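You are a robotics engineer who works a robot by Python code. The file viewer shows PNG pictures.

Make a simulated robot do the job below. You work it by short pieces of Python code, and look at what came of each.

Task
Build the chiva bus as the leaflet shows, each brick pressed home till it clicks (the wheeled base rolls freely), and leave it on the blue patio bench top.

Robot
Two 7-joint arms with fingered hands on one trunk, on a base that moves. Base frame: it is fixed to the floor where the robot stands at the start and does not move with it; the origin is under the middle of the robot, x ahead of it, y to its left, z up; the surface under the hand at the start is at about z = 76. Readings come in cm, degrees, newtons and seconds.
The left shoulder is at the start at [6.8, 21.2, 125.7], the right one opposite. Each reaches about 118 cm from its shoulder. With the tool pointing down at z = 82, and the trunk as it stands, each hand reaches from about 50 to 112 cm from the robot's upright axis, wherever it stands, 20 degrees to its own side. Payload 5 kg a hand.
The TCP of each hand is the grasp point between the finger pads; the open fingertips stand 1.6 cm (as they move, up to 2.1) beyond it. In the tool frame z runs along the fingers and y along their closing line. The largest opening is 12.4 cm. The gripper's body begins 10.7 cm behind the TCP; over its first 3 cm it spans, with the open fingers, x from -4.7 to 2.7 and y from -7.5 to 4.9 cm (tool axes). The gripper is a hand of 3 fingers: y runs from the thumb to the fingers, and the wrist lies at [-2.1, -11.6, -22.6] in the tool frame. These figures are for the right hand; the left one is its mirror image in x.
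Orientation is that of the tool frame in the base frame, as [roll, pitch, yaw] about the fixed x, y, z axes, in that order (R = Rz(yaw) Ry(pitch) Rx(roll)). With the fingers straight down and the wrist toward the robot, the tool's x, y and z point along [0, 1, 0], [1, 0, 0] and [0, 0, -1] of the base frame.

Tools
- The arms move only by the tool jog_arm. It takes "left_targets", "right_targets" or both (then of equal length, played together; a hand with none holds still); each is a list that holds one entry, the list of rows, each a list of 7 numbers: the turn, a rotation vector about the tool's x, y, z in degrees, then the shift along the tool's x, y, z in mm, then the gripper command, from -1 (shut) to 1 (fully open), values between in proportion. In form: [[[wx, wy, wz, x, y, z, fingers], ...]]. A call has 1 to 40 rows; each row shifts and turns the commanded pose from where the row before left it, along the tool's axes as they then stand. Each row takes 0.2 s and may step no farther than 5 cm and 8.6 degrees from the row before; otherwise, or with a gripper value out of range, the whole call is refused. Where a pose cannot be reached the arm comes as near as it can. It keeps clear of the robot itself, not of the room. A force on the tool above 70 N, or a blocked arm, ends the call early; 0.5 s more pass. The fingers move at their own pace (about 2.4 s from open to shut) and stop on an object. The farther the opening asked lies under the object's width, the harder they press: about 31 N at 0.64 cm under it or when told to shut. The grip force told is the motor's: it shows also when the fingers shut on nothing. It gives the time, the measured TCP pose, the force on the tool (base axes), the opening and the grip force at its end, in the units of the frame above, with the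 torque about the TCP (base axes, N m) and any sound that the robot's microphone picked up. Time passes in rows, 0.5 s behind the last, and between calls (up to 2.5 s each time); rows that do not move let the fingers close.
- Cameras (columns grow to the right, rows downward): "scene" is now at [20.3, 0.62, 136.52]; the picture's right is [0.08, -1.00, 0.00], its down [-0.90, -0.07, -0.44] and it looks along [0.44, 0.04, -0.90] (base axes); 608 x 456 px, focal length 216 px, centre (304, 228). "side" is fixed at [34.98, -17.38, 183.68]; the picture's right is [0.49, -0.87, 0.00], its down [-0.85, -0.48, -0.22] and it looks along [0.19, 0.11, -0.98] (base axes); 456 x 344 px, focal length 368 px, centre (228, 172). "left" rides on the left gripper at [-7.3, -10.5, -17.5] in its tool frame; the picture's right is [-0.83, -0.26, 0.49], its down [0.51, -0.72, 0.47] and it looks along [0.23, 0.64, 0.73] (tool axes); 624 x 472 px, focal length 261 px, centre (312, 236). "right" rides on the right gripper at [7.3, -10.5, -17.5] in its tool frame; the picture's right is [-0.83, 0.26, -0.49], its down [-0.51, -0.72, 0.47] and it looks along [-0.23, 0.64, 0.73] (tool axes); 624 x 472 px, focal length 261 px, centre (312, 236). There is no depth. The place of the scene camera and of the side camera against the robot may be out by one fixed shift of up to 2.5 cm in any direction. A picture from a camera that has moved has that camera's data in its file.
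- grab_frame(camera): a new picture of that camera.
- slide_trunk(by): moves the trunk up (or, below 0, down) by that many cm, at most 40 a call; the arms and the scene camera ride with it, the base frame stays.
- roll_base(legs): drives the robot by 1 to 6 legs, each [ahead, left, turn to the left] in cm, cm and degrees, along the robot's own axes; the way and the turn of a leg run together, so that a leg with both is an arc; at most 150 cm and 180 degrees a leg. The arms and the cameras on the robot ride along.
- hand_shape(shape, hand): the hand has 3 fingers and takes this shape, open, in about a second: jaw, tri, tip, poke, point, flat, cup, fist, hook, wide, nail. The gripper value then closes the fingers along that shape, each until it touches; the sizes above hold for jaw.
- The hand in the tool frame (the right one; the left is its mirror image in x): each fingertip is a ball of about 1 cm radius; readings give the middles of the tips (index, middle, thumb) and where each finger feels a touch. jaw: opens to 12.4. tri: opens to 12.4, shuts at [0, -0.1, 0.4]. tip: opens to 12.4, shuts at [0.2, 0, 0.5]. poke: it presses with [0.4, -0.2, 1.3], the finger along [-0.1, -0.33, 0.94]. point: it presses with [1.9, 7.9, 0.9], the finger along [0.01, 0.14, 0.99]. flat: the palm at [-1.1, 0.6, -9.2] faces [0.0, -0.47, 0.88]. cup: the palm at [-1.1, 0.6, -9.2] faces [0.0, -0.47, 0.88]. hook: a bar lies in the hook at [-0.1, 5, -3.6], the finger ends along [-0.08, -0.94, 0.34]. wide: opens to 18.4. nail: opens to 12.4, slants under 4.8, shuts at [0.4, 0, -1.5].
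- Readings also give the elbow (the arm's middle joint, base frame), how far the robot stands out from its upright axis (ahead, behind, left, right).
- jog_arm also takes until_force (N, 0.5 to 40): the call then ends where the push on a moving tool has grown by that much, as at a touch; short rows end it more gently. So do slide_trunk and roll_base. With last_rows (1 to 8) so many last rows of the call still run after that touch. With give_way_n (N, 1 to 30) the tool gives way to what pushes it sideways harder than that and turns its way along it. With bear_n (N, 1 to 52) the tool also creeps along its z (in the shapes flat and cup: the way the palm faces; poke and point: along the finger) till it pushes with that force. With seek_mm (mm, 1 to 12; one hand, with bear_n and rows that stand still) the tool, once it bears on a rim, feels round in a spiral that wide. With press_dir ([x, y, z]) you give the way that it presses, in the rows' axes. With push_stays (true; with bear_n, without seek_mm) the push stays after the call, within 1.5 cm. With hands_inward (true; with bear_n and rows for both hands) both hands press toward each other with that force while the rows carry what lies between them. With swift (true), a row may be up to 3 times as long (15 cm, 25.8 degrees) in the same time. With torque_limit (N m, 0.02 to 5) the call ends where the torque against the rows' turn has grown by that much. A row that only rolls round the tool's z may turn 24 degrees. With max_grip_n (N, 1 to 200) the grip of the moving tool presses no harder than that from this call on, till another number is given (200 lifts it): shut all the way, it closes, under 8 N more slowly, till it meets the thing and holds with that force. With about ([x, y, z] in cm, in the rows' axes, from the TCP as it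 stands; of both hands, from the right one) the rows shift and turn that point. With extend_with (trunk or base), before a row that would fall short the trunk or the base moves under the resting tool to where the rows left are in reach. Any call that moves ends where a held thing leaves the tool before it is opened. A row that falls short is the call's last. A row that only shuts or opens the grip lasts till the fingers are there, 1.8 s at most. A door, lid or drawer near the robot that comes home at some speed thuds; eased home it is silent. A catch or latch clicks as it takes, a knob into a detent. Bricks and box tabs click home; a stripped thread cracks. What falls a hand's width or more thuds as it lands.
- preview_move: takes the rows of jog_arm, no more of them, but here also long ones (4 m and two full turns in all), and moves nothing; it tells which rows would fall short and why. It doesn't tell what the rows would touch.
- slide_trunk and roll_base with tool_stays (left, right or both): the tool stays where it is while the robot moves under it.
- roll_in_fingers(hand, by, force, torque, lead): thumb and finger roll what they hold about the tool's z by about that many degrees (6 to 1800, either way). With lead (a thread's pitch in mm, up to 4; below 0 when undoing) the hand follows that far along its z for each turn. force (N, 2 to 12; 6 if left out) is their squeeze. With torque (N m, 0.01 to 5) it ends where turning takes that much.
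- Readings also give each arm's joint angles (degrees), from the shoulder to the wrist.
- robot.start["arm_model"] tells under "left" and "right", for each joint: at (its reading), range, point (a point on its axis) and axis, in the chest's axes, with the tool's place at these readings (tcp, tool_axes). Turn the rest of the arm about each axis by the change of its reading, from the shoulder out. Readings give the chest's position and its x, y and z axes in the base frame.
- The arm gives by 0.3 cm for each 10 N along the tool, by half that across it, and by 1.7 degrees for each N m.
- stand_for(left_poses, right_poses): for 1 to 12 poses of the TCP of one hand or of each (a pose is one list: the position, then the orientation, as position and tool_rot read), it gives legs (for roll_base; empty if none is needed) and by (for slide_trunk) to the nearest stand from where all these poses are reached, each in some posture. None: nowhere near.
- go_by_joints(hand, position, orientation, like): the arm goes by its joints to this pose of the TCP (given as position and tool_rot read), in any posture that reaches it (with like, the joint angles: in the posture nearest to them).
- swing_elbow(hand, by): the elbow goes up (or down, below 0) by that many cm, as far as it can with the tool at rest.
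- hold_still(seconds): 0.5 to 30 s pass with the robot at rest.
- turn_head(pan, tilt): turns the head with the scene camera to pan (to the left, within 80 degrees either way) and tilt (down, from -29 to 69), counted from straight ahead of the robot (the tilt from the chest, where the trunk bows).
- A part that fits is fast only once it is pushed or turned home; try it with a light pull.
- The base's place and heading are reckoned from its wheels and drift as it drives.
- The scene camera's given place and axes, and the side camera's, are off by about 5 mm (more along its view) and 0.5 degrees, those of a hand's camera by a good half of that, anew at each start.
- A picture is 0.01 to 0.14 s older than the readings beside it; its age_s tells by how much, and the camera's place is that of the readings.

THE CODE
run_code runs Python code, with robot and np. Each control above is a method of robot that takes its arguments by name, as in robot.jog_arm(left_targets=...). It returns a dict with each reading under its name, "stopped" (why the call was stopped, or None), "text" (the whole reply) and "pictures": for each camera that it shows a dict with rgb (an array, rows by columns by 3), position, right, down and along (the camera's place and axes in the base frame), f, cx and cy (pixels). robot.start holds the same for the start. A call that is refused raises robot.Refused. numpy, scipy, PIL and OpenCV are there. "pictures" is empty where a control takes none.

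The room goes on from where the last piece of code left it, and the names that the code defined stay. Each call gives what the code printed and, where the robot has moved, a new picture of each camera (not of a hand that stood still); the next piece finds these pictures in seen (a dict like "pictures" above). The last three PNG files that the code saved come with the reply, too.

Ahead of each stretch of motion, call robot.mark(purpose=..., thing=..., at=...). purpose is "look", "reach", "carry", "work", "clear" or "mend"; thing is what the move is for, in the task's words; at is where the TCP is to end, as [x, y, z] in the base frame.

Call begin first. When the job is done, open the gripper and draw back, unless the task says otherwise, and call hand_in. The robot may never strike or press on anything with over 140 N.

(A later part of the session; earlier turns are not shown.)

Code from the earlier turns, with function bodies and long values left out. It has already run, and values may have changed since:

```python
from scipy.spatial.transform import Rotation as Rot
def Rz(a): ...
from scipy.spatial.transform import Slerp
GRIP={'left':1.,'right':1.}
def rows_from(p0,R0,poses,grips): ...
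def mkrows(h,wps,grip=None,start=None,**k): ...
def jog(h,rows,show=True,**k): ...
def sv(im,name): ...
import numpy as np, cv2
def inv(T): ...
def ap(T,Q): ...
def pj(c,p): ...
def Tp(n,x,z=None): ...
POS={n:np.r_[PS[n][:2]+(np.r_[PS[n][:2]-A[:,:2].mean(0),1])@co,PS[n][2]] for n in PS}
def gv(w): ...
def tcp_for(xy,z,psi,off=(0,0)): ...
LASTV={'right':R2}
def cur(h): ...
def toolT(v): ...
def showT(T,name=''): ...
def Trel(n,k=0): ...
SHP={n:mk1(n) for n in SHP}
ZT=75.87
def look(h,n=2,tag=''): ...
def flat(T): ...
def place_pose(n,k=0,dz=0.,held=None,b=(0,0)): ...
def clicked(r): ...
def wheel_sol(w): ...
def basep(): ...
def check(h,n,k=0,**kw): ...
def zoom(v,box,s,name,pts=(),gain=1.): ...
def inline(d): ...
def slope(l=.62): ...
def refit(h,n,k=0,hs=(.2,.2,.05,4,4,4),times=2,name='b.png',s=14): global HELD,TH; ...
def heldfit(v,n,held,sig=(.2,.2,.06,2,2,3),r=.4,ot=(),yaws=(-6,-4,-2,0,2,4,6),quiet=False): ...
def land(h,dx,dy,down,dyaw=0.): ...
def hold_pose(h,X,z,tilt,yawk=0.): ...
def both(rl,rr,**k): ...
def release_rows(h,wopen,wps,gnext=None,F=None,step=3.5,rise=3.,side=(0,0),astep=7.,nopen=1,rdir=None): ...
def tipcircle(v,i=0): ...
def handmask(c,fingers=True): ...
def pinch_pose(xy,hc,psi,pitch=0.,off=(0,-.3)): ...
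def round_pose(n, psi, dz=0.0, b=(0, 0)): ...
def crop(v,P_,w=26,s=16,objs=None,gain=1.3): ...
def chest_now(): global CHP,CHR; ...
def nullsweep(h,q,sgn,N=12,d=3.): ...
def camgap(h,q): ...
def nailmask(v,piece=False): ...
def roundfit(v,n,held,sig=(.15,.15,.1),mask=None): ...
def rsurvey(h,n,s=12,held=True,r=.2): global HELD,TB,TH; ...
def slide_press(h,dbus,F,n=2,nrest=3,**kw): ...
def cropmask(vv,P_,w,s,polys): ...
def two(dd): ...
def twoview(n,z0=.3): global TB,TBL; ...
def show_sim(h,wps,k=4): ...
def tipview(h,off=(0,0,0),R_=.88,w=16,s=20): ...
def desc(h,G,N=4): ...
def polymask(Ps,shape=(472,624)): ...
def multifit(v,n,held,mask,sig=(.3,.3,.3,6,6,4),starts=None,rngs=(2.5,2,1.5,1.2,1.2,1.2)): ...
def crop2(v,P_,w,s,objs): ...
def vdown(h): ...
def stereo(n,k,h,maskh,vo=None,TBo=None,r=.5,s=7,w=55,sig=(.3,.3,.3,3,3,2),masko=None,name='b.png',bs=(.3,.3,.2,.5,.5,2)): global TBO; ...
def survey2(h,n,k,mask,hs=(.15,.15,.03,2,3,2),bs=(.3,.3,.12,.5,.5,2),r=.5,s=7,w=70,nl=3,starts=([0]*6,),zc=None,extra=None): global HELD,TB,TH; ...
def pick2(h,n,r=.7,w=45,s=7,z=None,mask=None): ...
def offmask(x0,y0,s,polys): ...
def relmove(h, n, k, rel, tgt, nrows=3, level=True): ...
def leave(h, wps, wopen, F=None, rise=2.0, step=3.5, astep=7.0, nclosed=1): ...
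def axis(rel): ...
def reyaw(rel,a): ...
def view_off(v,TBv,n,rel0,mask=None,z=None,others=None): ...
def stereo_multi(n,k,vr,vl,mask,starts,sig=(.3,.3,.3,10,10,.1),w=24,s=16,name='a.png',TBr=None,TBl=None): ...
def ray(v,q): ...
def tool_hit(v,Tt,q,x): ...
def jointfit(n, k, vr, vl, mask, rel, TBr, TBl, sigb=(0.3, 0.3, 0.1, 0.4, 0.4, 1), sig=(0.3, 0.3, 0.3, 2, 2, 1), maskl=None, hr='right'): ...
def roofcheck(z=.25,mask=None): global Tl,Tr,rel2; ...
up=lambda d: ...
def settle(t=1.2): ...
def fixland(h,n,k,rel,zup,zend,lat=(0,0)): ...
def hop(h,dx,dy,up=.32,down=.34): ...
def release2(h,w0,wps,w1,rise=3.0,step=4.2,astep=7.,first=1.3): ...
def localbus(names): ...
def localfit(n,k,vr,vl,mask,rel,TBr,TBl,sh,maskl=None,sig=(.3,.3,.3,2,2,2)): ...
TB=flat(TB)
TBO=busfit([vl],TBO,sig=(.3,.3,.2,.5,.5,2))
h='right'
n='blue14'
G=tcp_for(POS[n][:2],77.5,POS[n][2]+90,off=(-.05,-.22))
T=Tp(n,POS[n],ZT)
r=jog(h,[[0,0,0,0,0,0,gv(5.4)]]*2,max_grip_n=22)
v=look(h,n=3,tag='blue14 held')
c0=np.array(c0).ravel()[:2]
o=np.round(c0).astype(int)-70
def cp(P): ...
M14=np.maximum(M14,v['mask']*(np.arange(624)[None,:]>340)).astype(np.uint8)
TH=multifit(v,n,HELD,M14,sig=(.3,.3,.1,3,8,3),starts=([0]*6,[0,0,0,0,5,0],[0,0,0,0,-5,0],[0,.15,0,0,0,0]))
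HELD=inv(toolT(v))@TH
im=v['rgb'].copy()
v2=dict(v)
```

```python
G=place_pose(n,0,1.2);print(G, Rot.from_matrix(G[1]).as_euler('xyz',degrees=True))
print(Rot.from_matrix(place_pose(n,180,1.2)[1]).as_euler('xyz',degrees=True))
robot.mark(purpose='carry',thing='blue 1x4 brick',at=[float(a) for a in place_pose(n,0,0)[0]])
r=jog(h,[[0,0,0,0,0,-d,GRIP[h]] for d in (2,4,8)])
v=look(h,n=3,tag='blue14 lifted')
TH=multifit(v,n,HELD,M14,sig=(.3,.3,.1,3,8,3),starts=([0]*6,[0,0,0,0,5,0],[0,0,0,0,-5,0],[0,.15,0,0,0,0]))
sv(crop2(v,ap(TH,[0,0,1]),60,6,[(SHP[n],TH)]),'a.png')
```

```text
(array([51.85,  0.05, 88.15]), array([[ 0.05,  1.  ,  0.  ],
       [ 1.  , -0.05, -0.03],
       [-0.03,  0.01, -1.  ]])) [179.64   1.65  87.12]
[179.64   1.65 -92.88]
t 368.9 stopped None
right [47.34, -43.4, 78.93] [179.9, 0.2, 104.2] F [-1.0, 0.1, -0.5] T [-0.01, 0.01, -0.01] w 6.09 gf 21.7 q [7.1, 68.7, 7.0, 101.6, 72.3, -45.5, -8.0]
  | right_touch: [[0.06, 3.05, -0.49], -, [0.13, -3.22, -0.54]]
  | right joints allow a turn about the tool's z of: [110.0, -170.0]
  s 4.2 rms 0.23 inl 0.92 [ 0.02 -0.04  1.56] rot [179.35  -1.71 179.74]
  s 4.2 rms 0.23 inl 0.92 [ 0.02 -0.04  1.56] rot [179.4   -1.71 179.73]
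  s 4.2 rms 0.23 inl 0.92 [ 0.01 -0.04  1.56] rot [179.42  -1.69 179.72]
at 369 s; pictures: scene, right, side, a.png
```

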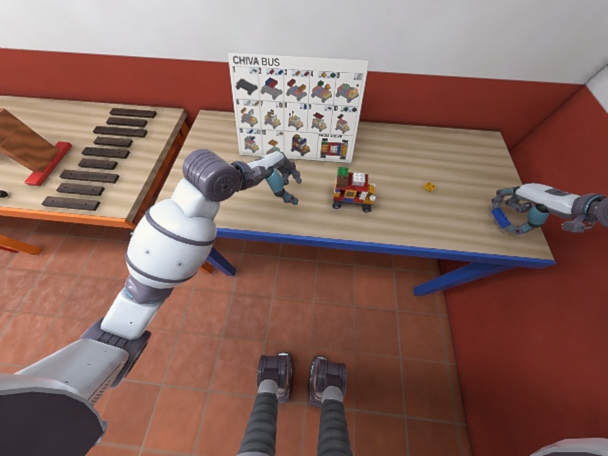

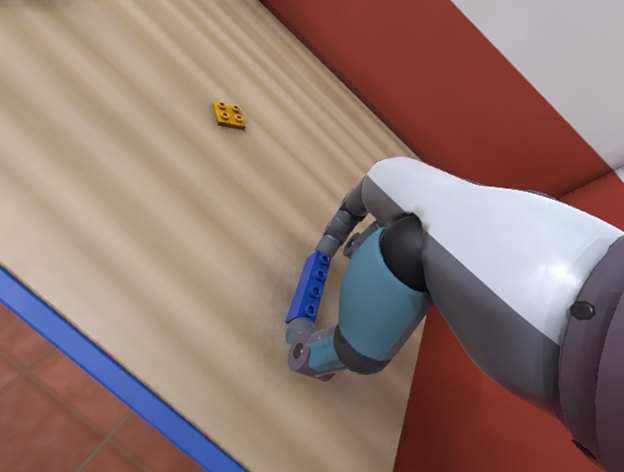

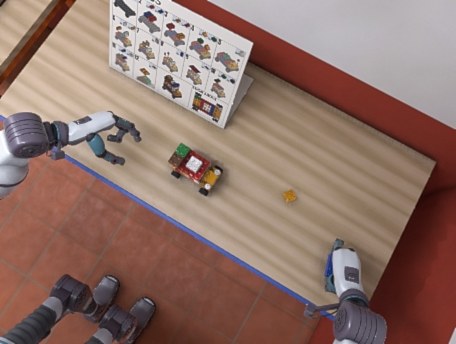

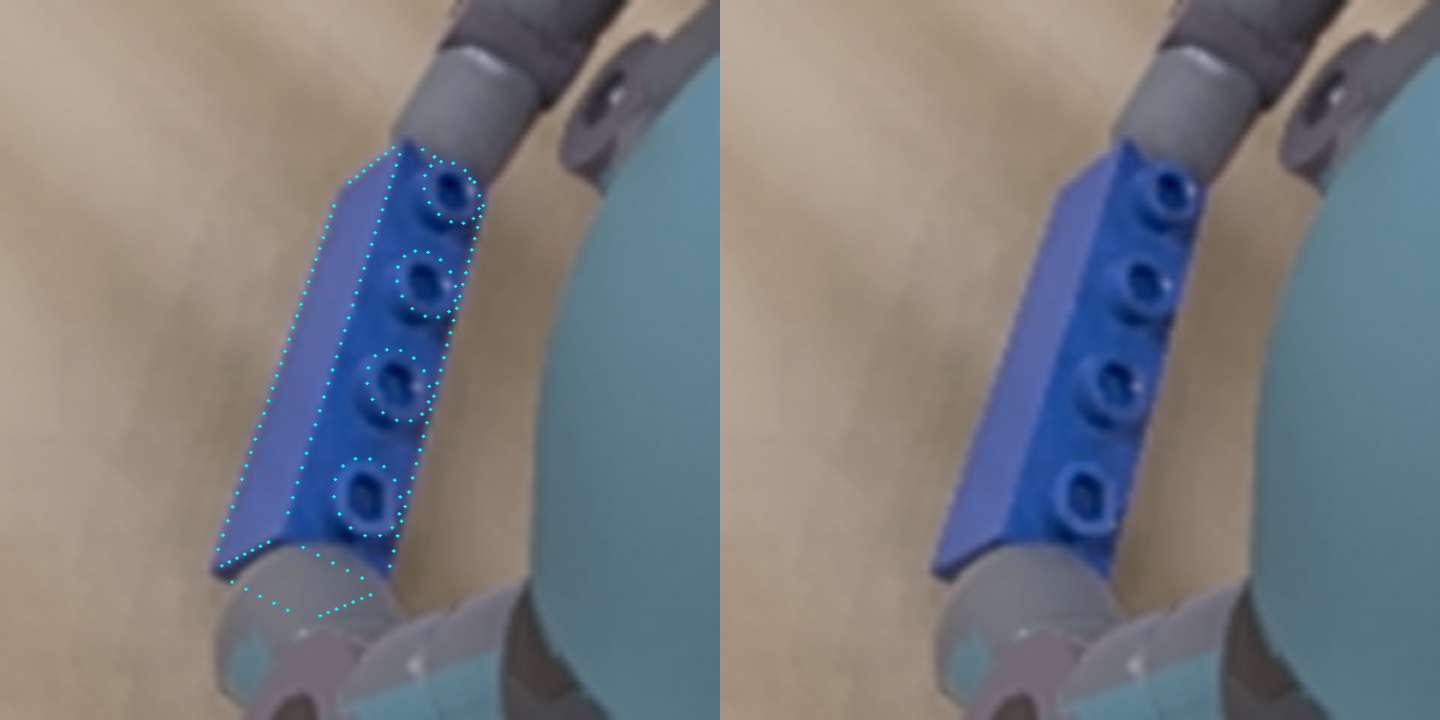

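```python
HELD=inv(toolT(v))@TH
G=place_pose(n,0,1.2,b=(.55,0));p,R=cur(h)
sl=Slerp([0,1],Rot.from_matrix([R,G[1]]))
wps=[(p+[.2,1.5,4.5],sl(.08).as_matrix()),(np.array([49.3,-28,88.5]),sl(.45).as_matrix()),(np.array([51.3,-9,89.8]),sl(.95).as_matrix()),(G[0]+[-.1,-2.2,.9],G[1]),G]
rows=mkrows(h,wps,step=3.6)
print(len(rows),robot.preview_move(right_targets=[rows])['text'][:300])
r=jog(h,rows);settle()
survey2(h,n,0,M14,w=60,s=6)
rel=stereo(n,0,h,M14,TBo=TBO,w=60,s=6)
```

```text
15 every row is in reach
right fingertips at the last pose, as now bent (base frame): [[55.9, -0.6, 88.8], [51.7, -1.5, 95.5], [48.1, -0.2, 88.8]]
t 372.4 stopped None
right [52.12, -0.53, 88.41] [179.5, 1.5, 87.2] F [0.3, 0.7, 0.2] T [0.0, -0.01, 0.01] w 6.09 gf 21.6 q [52.5, 35.3, -35.5, 126.3, 18.9, -97.4, 47.8]
  | right_touch: [[0.02, 3.06, -0.52], -, [0.1, -3.19, -0.49]]
  | right joints allow a turn about the tool's z of: [30.0, -240.0]
settled [52.12, -0.56, 88.4] [179.6, 1.4, 87.1] [47.22, 20.61, 86.04]
  s 4.6 rms 0.22 inl 0.89 [ 0.01 -0.06  1.56] rot [179.39  -1.58 179.77]
  fit6 d [-0.02 -0.   -0.01  0.08  0.3  -0.09] 0.31 0.81 1490 sd [0.01 0.01 0.03 0.1  0.09 0.09]
  bus [51.89  2.16 79.05] rot [ -0.31   0.07 -92.79]
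  piece vs seat (piece axes) [0.33 0.28 1.42] rot [0.16 0.05 0.25]
  offset [0.33 0.28 1.42] yaw 0.25
  fit6 d [ 0.02  0.01 -0.   -0.    0.01 -0.01] 0.3 0.77 1748 sd [0.01 0.03 0.03 0.1  0.11 0.1 ]
  bus in other view [51.95  2.67 79.34] rot [ -0.34   0.18 -92.56]
  stereo [-0.12 -0.2   0.25 -1.11  0.39 -0.59] 0.3 0.79 [0.03 0.03 0.02 0.44 0.68 0.32]
  vs seat (piece axes) [0.21 0.08 1.67] rot [-0.94  0.44 -0.34]
  bus axes offset [0.21 0.08 1.67]
at 374 s; pictures: scene, right, side, a.png, b.png
```

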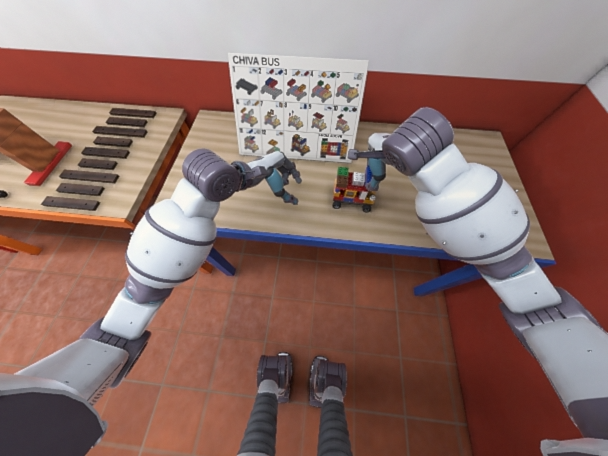

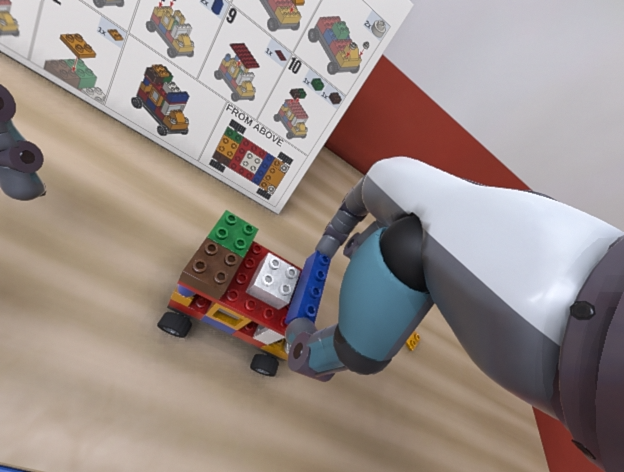

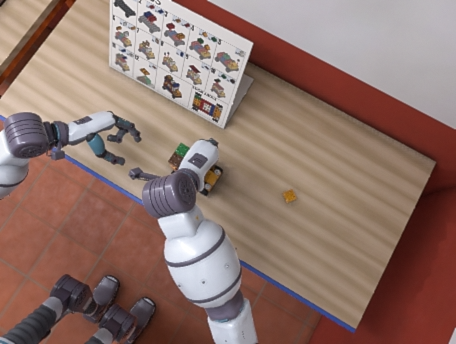

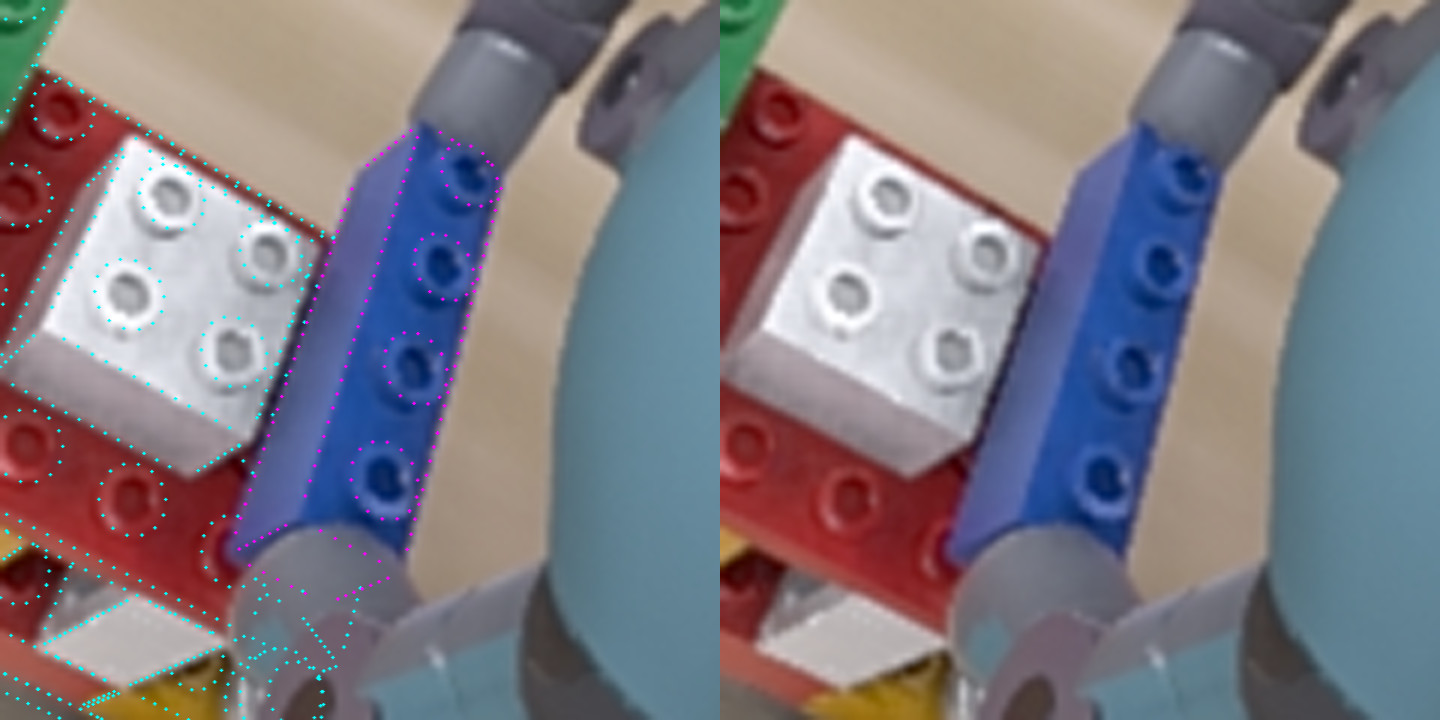

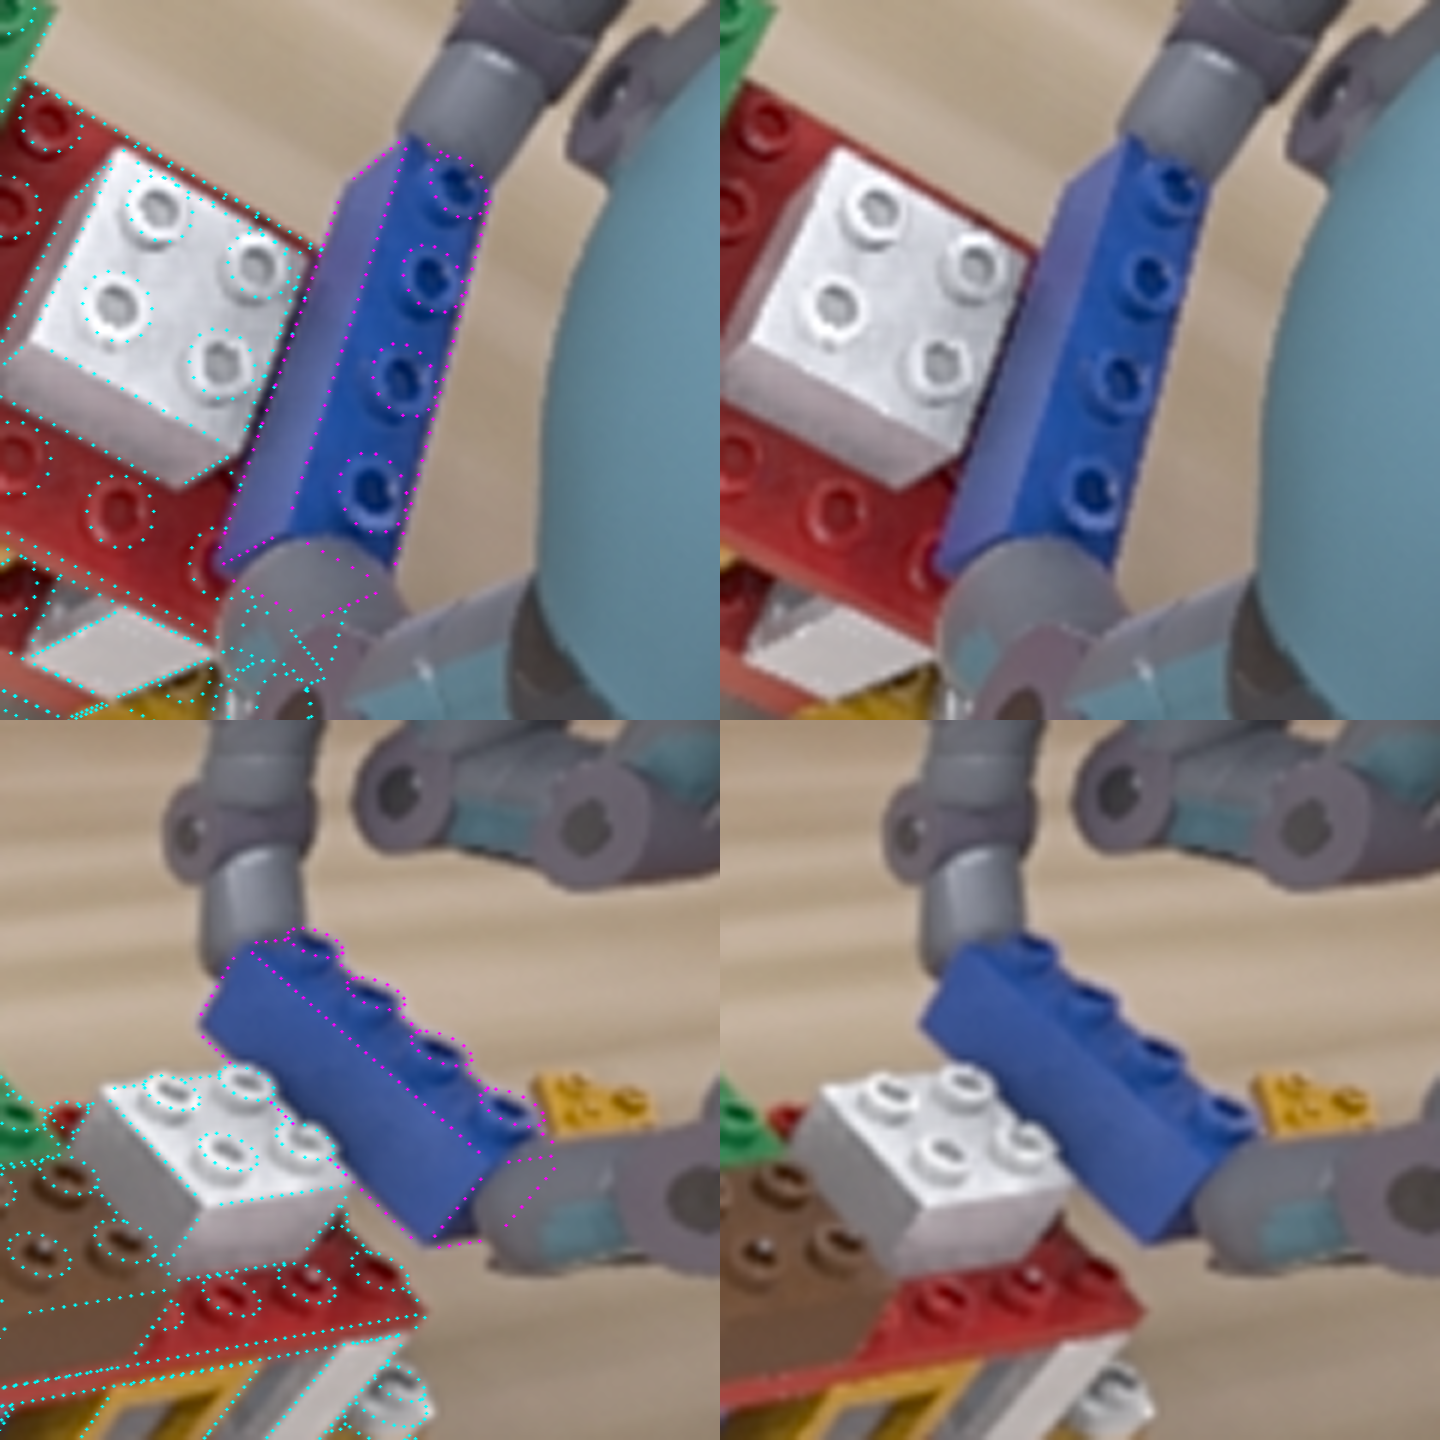

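```python
v=LASTV[h];TH=TB@Trel(n,0)@rel;HELD=inv(toolT(v))@TH;showT(HELD,'held')
r=jog(h,relmove(h,n,0,rel,[.06,0,.65]),until_force=4);settle(.8)
survey2(h,n,0,M14,w=60,s=6)
rel=stereo(n,0,h,M14,TBo=TBO,w=60,s=6)
```

```text
held [ 0.13 -0.25  1.31] rot [ 178.27   -1.96 -179.63]
t 374.5 stopped None
right [52.04, -0.4, 87.44] [178.4, 1.9, 87.1] F [0.9, 0.4, -0.3] T [-0.03, -0.01, 0.02] w 6.09 gf 21.7 q [51.3, 35.6, -36.1, 126.5, 17.0, -95.9, 48.2]
  | right_touch: [[0.1, 3.12, -0.53], -, [0.12, -3.23, -0.52]]
  | right joints allow a turn about the tool's z of: [30.0, -240.0]
settled [52.07, -0.37, 87.46] [178.4, 1.9, 87.1] [47.23, 20.61, 86.04]
  s 4.5 rms 0.23 inl 0.83 [ 0.13 -0.26  1.31] rot [ 178.08   -1.6  -179.58]
  fit6 d [-0.05 -0.03  0.04  0.    0.27  0.  ] 0.31 0.83 1398 sd [0.01 0.01 0.03 0.1  0.09 0.09]
  bus [51.9   2.27 79.09] rot [ -0.27  -0.01 -92.78]
  piece vs seat (piece axes) [ 0.14 -0.07  0.74] rot [-0.03 -0.29 -0.44]
  offset [ 0.14 -0.07  0.74] yaw -0.44
  fit6 d [ 0.03  0.01 -0.01  0.01  0.02  0.02] 0.3 0.78 1717 sd [0.02 0.03 0.03 0.11 0.11 0.1 ]
  bus in other view [51.96  2.67 79.33] rot [ -0.36   0.19 -92.54]
  stereo [ 0.02  0.03 -0.02  0.21 -0.23  0.02] 0.29 0.71 [0.03 0.03 0.03 0.47 0.79 0.33]
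  vs seat (piece axes) [ 0.16 -0.04  0.72] rot [ 0.17 -0.52 -0.42]
  bus axes offset [ 0.16 -0.04  0.72]
at 375 s; pictures: scene, right, side, a.png, b.png
```

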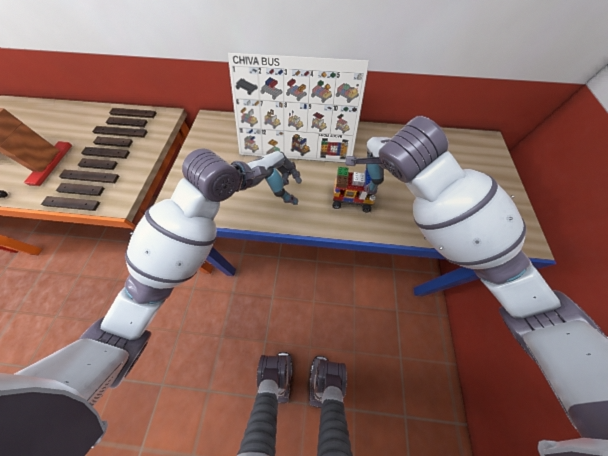

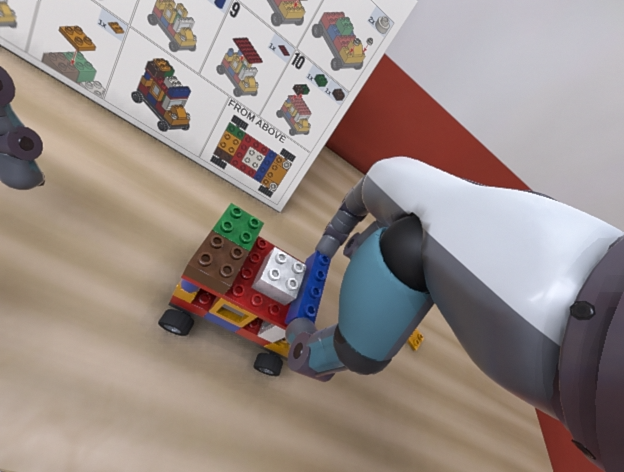

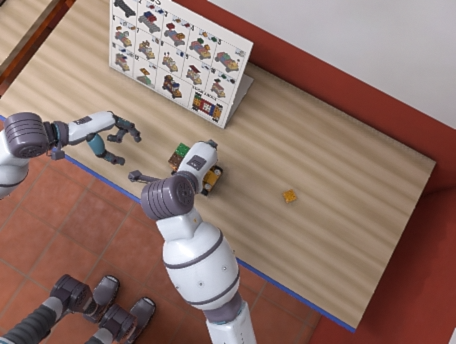

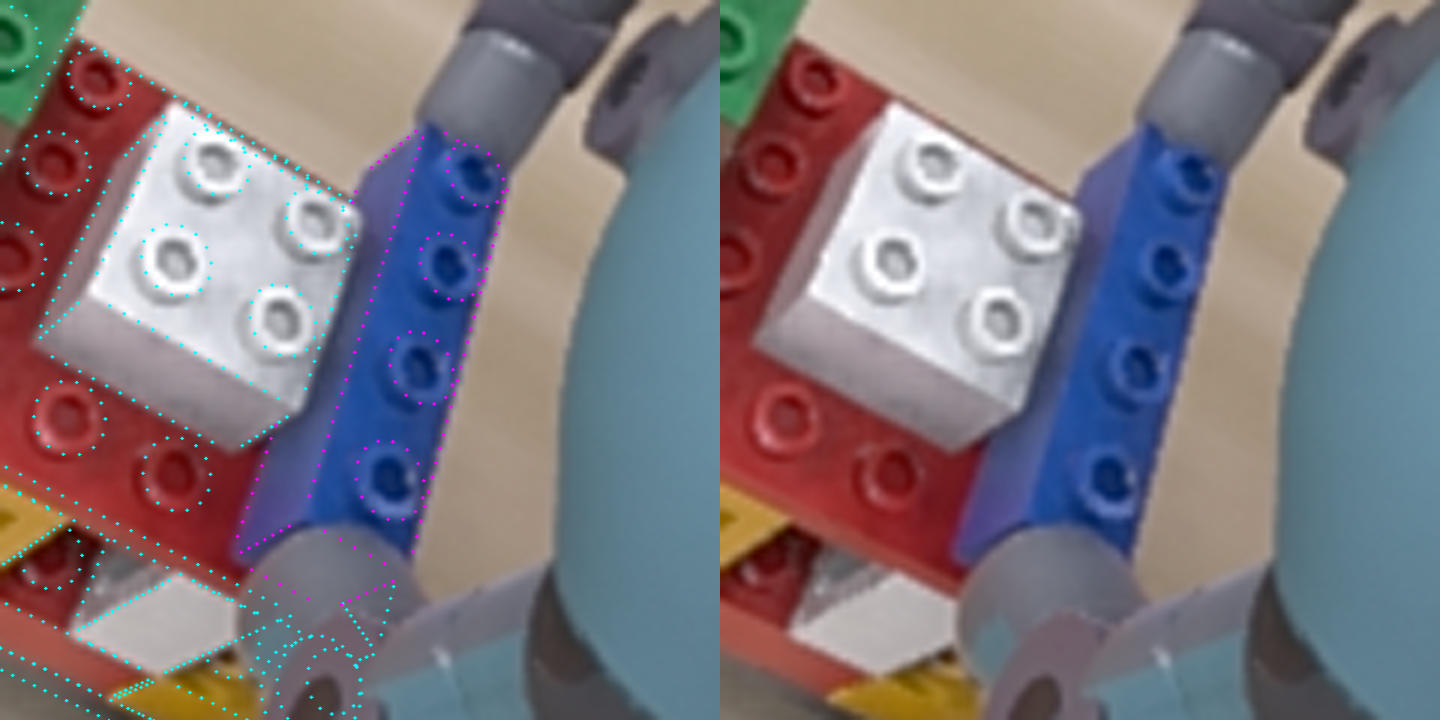

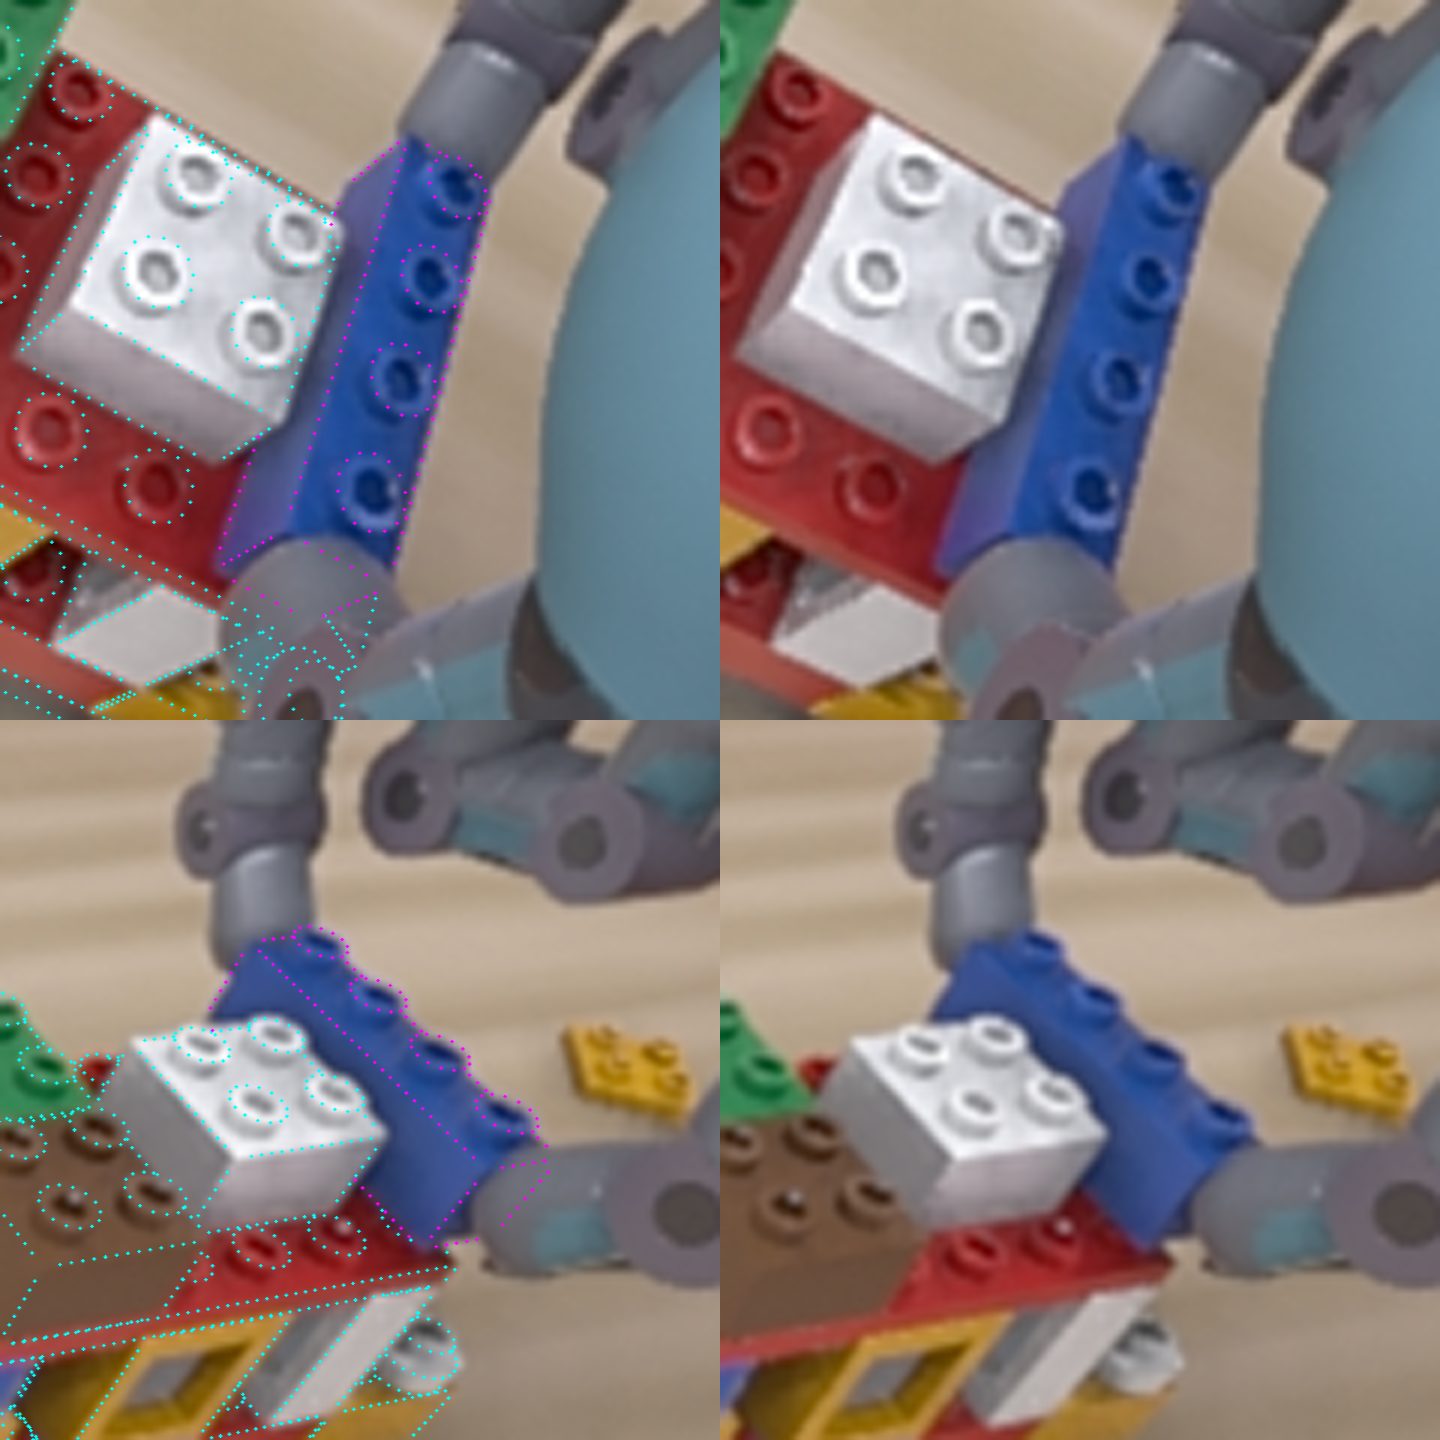

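```python
r=land(h,-.17,.04,.42,.4)
survey2(h,n,0,M14,w=60,s=6)
rel=stereo(n,0,h,M14,TBo=TBO,w=60,s=6)
```

```text
t 376.2 stopped None
right [52.2, -0.12, 87.1] [178.4, 1.8, 87.5] F [1.2, 0.5, 2.8] T [0.05, 0.05, 0.01] w 6.02 gf 21.9 q [51.2, 35.5, -36.4, 126.1, 16.9, -95.2, 47.8]
  | right_touch: [[0.07, 3.05, -0.48], -, [-0.04, -3.23, -0.47]]
  | right joints allow a turn about the tool's z of: [30.0, -240.0]
  s 4.3 rms 0.26 inl 0.83 [ 0.12 -0.23  1.31] rot [178.57  -2.83 179.66]
  fit6 d [-0.06 -0.04 -0.03  0.03  0.29 -0.02] 0.31 0.84 1378 sd [0.01 0.01 0.03 0.1  0.09 0.09]
  bus [51.98  2.45 79.06] rot [ -0.29   0.02 -92.81]
  piece vs seat (piece axes) [0.07 0.07 0.39] rot [0.43 0.92 0.86]
  offset [0.07 0.07 0.39] yaw 0.86
  fit6 d [ 0.04  0.   -0.02  0.08  0.04  0.02] 0.31 0.79 1704 sd [0.02 0.03 0.03 0.11 0.11 0.1 ]
  bus in other view [51.97  2.81 79.31] rot [ -0.4    0.26 -92.52]
  stereo [-0.05 -0.06  0.08 -0.02  0.54 -0.09] 0.29 0.71 [0.03 0.03 0.03 0.47 0.8  0.34]
  vs seat (piece axes) [0.02 0.01 0.47] rot [0.42 1.46 0.77]
  bus axes offset [0.02 0.01 0.47]
at 376 s; pictures: scene, right, side, a.png, b.png
```

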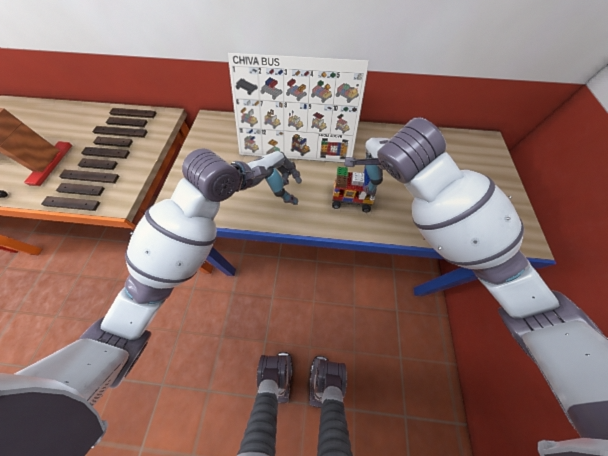

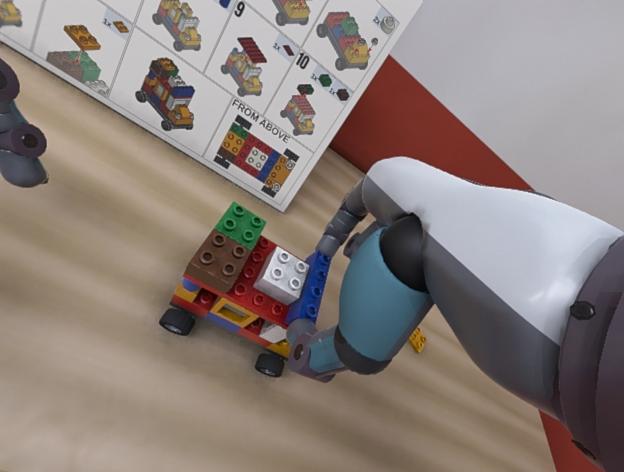

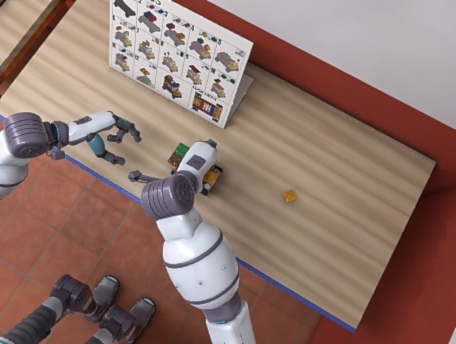

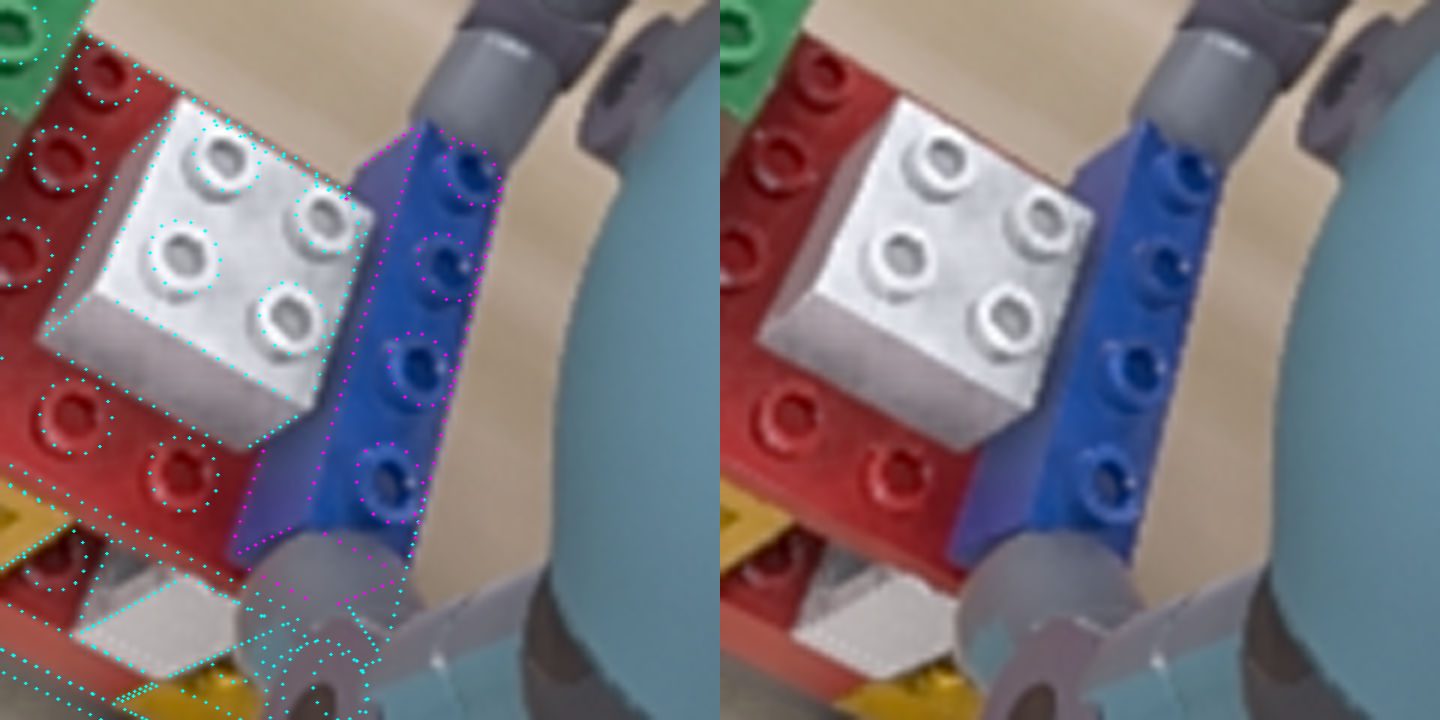

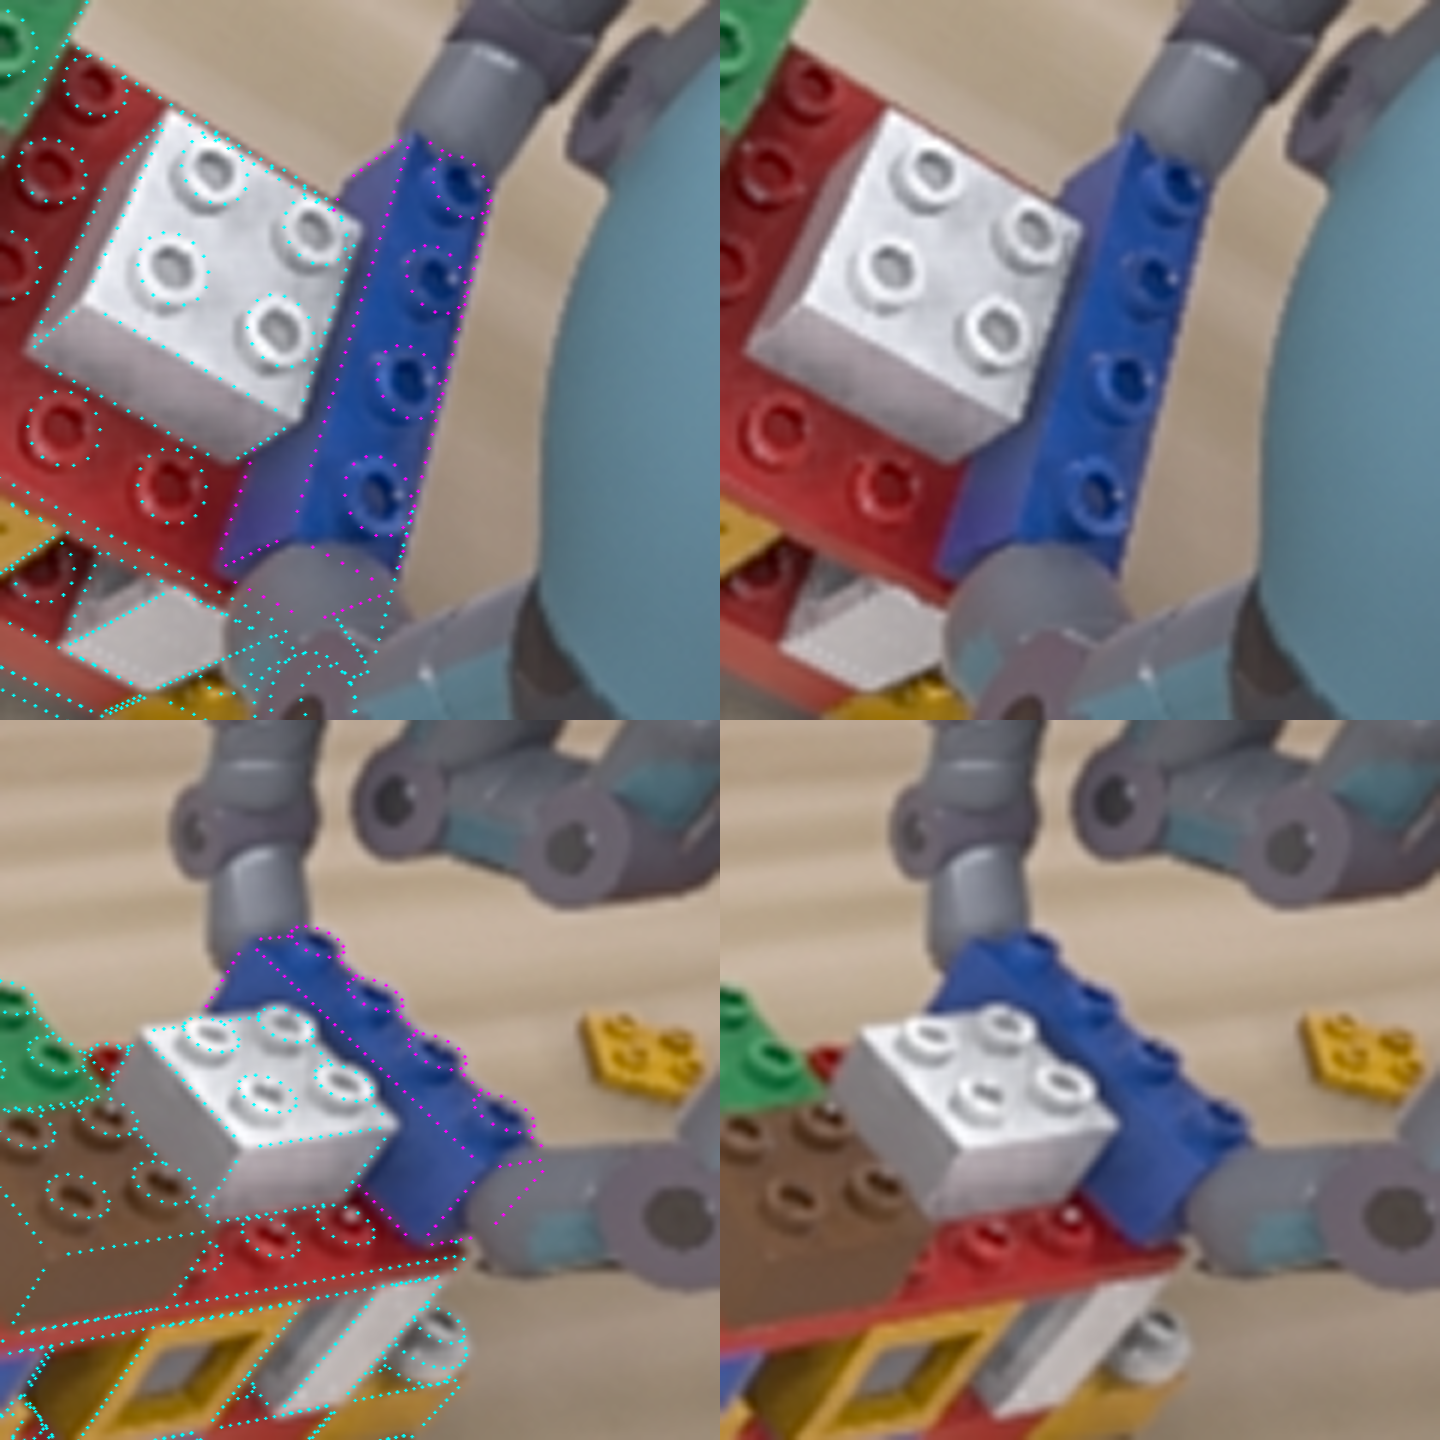

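```python
robot.mark(purpose='work',thing='blue 1x4 brick',at=[52.15,-0.12,86.6])
p,R=cur(h);e=flat(TB)[:3,:3]@[0,-.05,0]
rows=rows_from(p,R,[(p+e,Rz(-.5)@R)],[GRIP[h]])+[[0,0,0,0,0,0,GRIP[h]]]*8
r=jog(h,rows,bear_n=16,press_dir=vdown(h));print('CLICK' if clicked(r) else 'no click')
survey2(h,n,0,M14,w=60,s=6,hs=(.15,.15,.2,2,3,2))
rel=stereo(n,0,h,M14,TBo=TBO,w=60,s=6)
```

```text
t 378.3 stopped None
right [52.13, -0.1, 86.57] [178.3, 1.6, 87.0] F [-1.1, 0.4, 14.7] T [0.0, 0.23, -0.05] w 5.95 gf 21.6 q [50.7, 35.2, -36.5, 125.7, 16.1, -94.7, 48.3]
  | right_touch: [[0.06, 3.1, -0.6], -, [0.02, -3.3, -0.65]]
  | right joints allow a turn about the tool's z of: [90.0, -240.0]
  | heard: click
CLICK
  s 4.3 rms 0.24 inl 0.82 [ 0.07 -0.23  1.2 ] rot [178.66  -1.46 179.78]
  fit6 d [-0.07  0.06  0.01  0.17  0.25  0.24] 0.3 0.82 1355 sd [0.01 0.01 0.02 0.1  0.09 0.09]
  bus [51.97  2.41 79.07] rot [ -0.26   0.16 -92.57]
  piece vs seat (piece axes) [ 0.03  0.06 -0.05] rot [ 0.59 -0.34 -0.04]
  offset [ 0.03  0.06 -0.05] yaw -0.04
  fit6 d [ 0.02 -0.05 -0.07  0.07 -0.04  0.22] 0.3 0.78 1703 sd [0.02 0.03 0.03 0.11 0.11 0.1 ]
  bus in other view [51.98  2.66 79.24] rot [ -0.37   0.33 -92.3 ]
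  stereo [-0.05 -0.1   0.12 -0.5  -0.11 -0.23] 0.27 0.79 [0.03 0.03 0.03 0.47 0.81 0.34]
  vs seat (piece axes) [-0.03 -0.04  0.08] rot [ 0.1  -0.45 -0.26]
  bus axes offset [-0.03 -0.04  0.08]
at 379 s; pictures: scene, right, side, a.png, b.png
```

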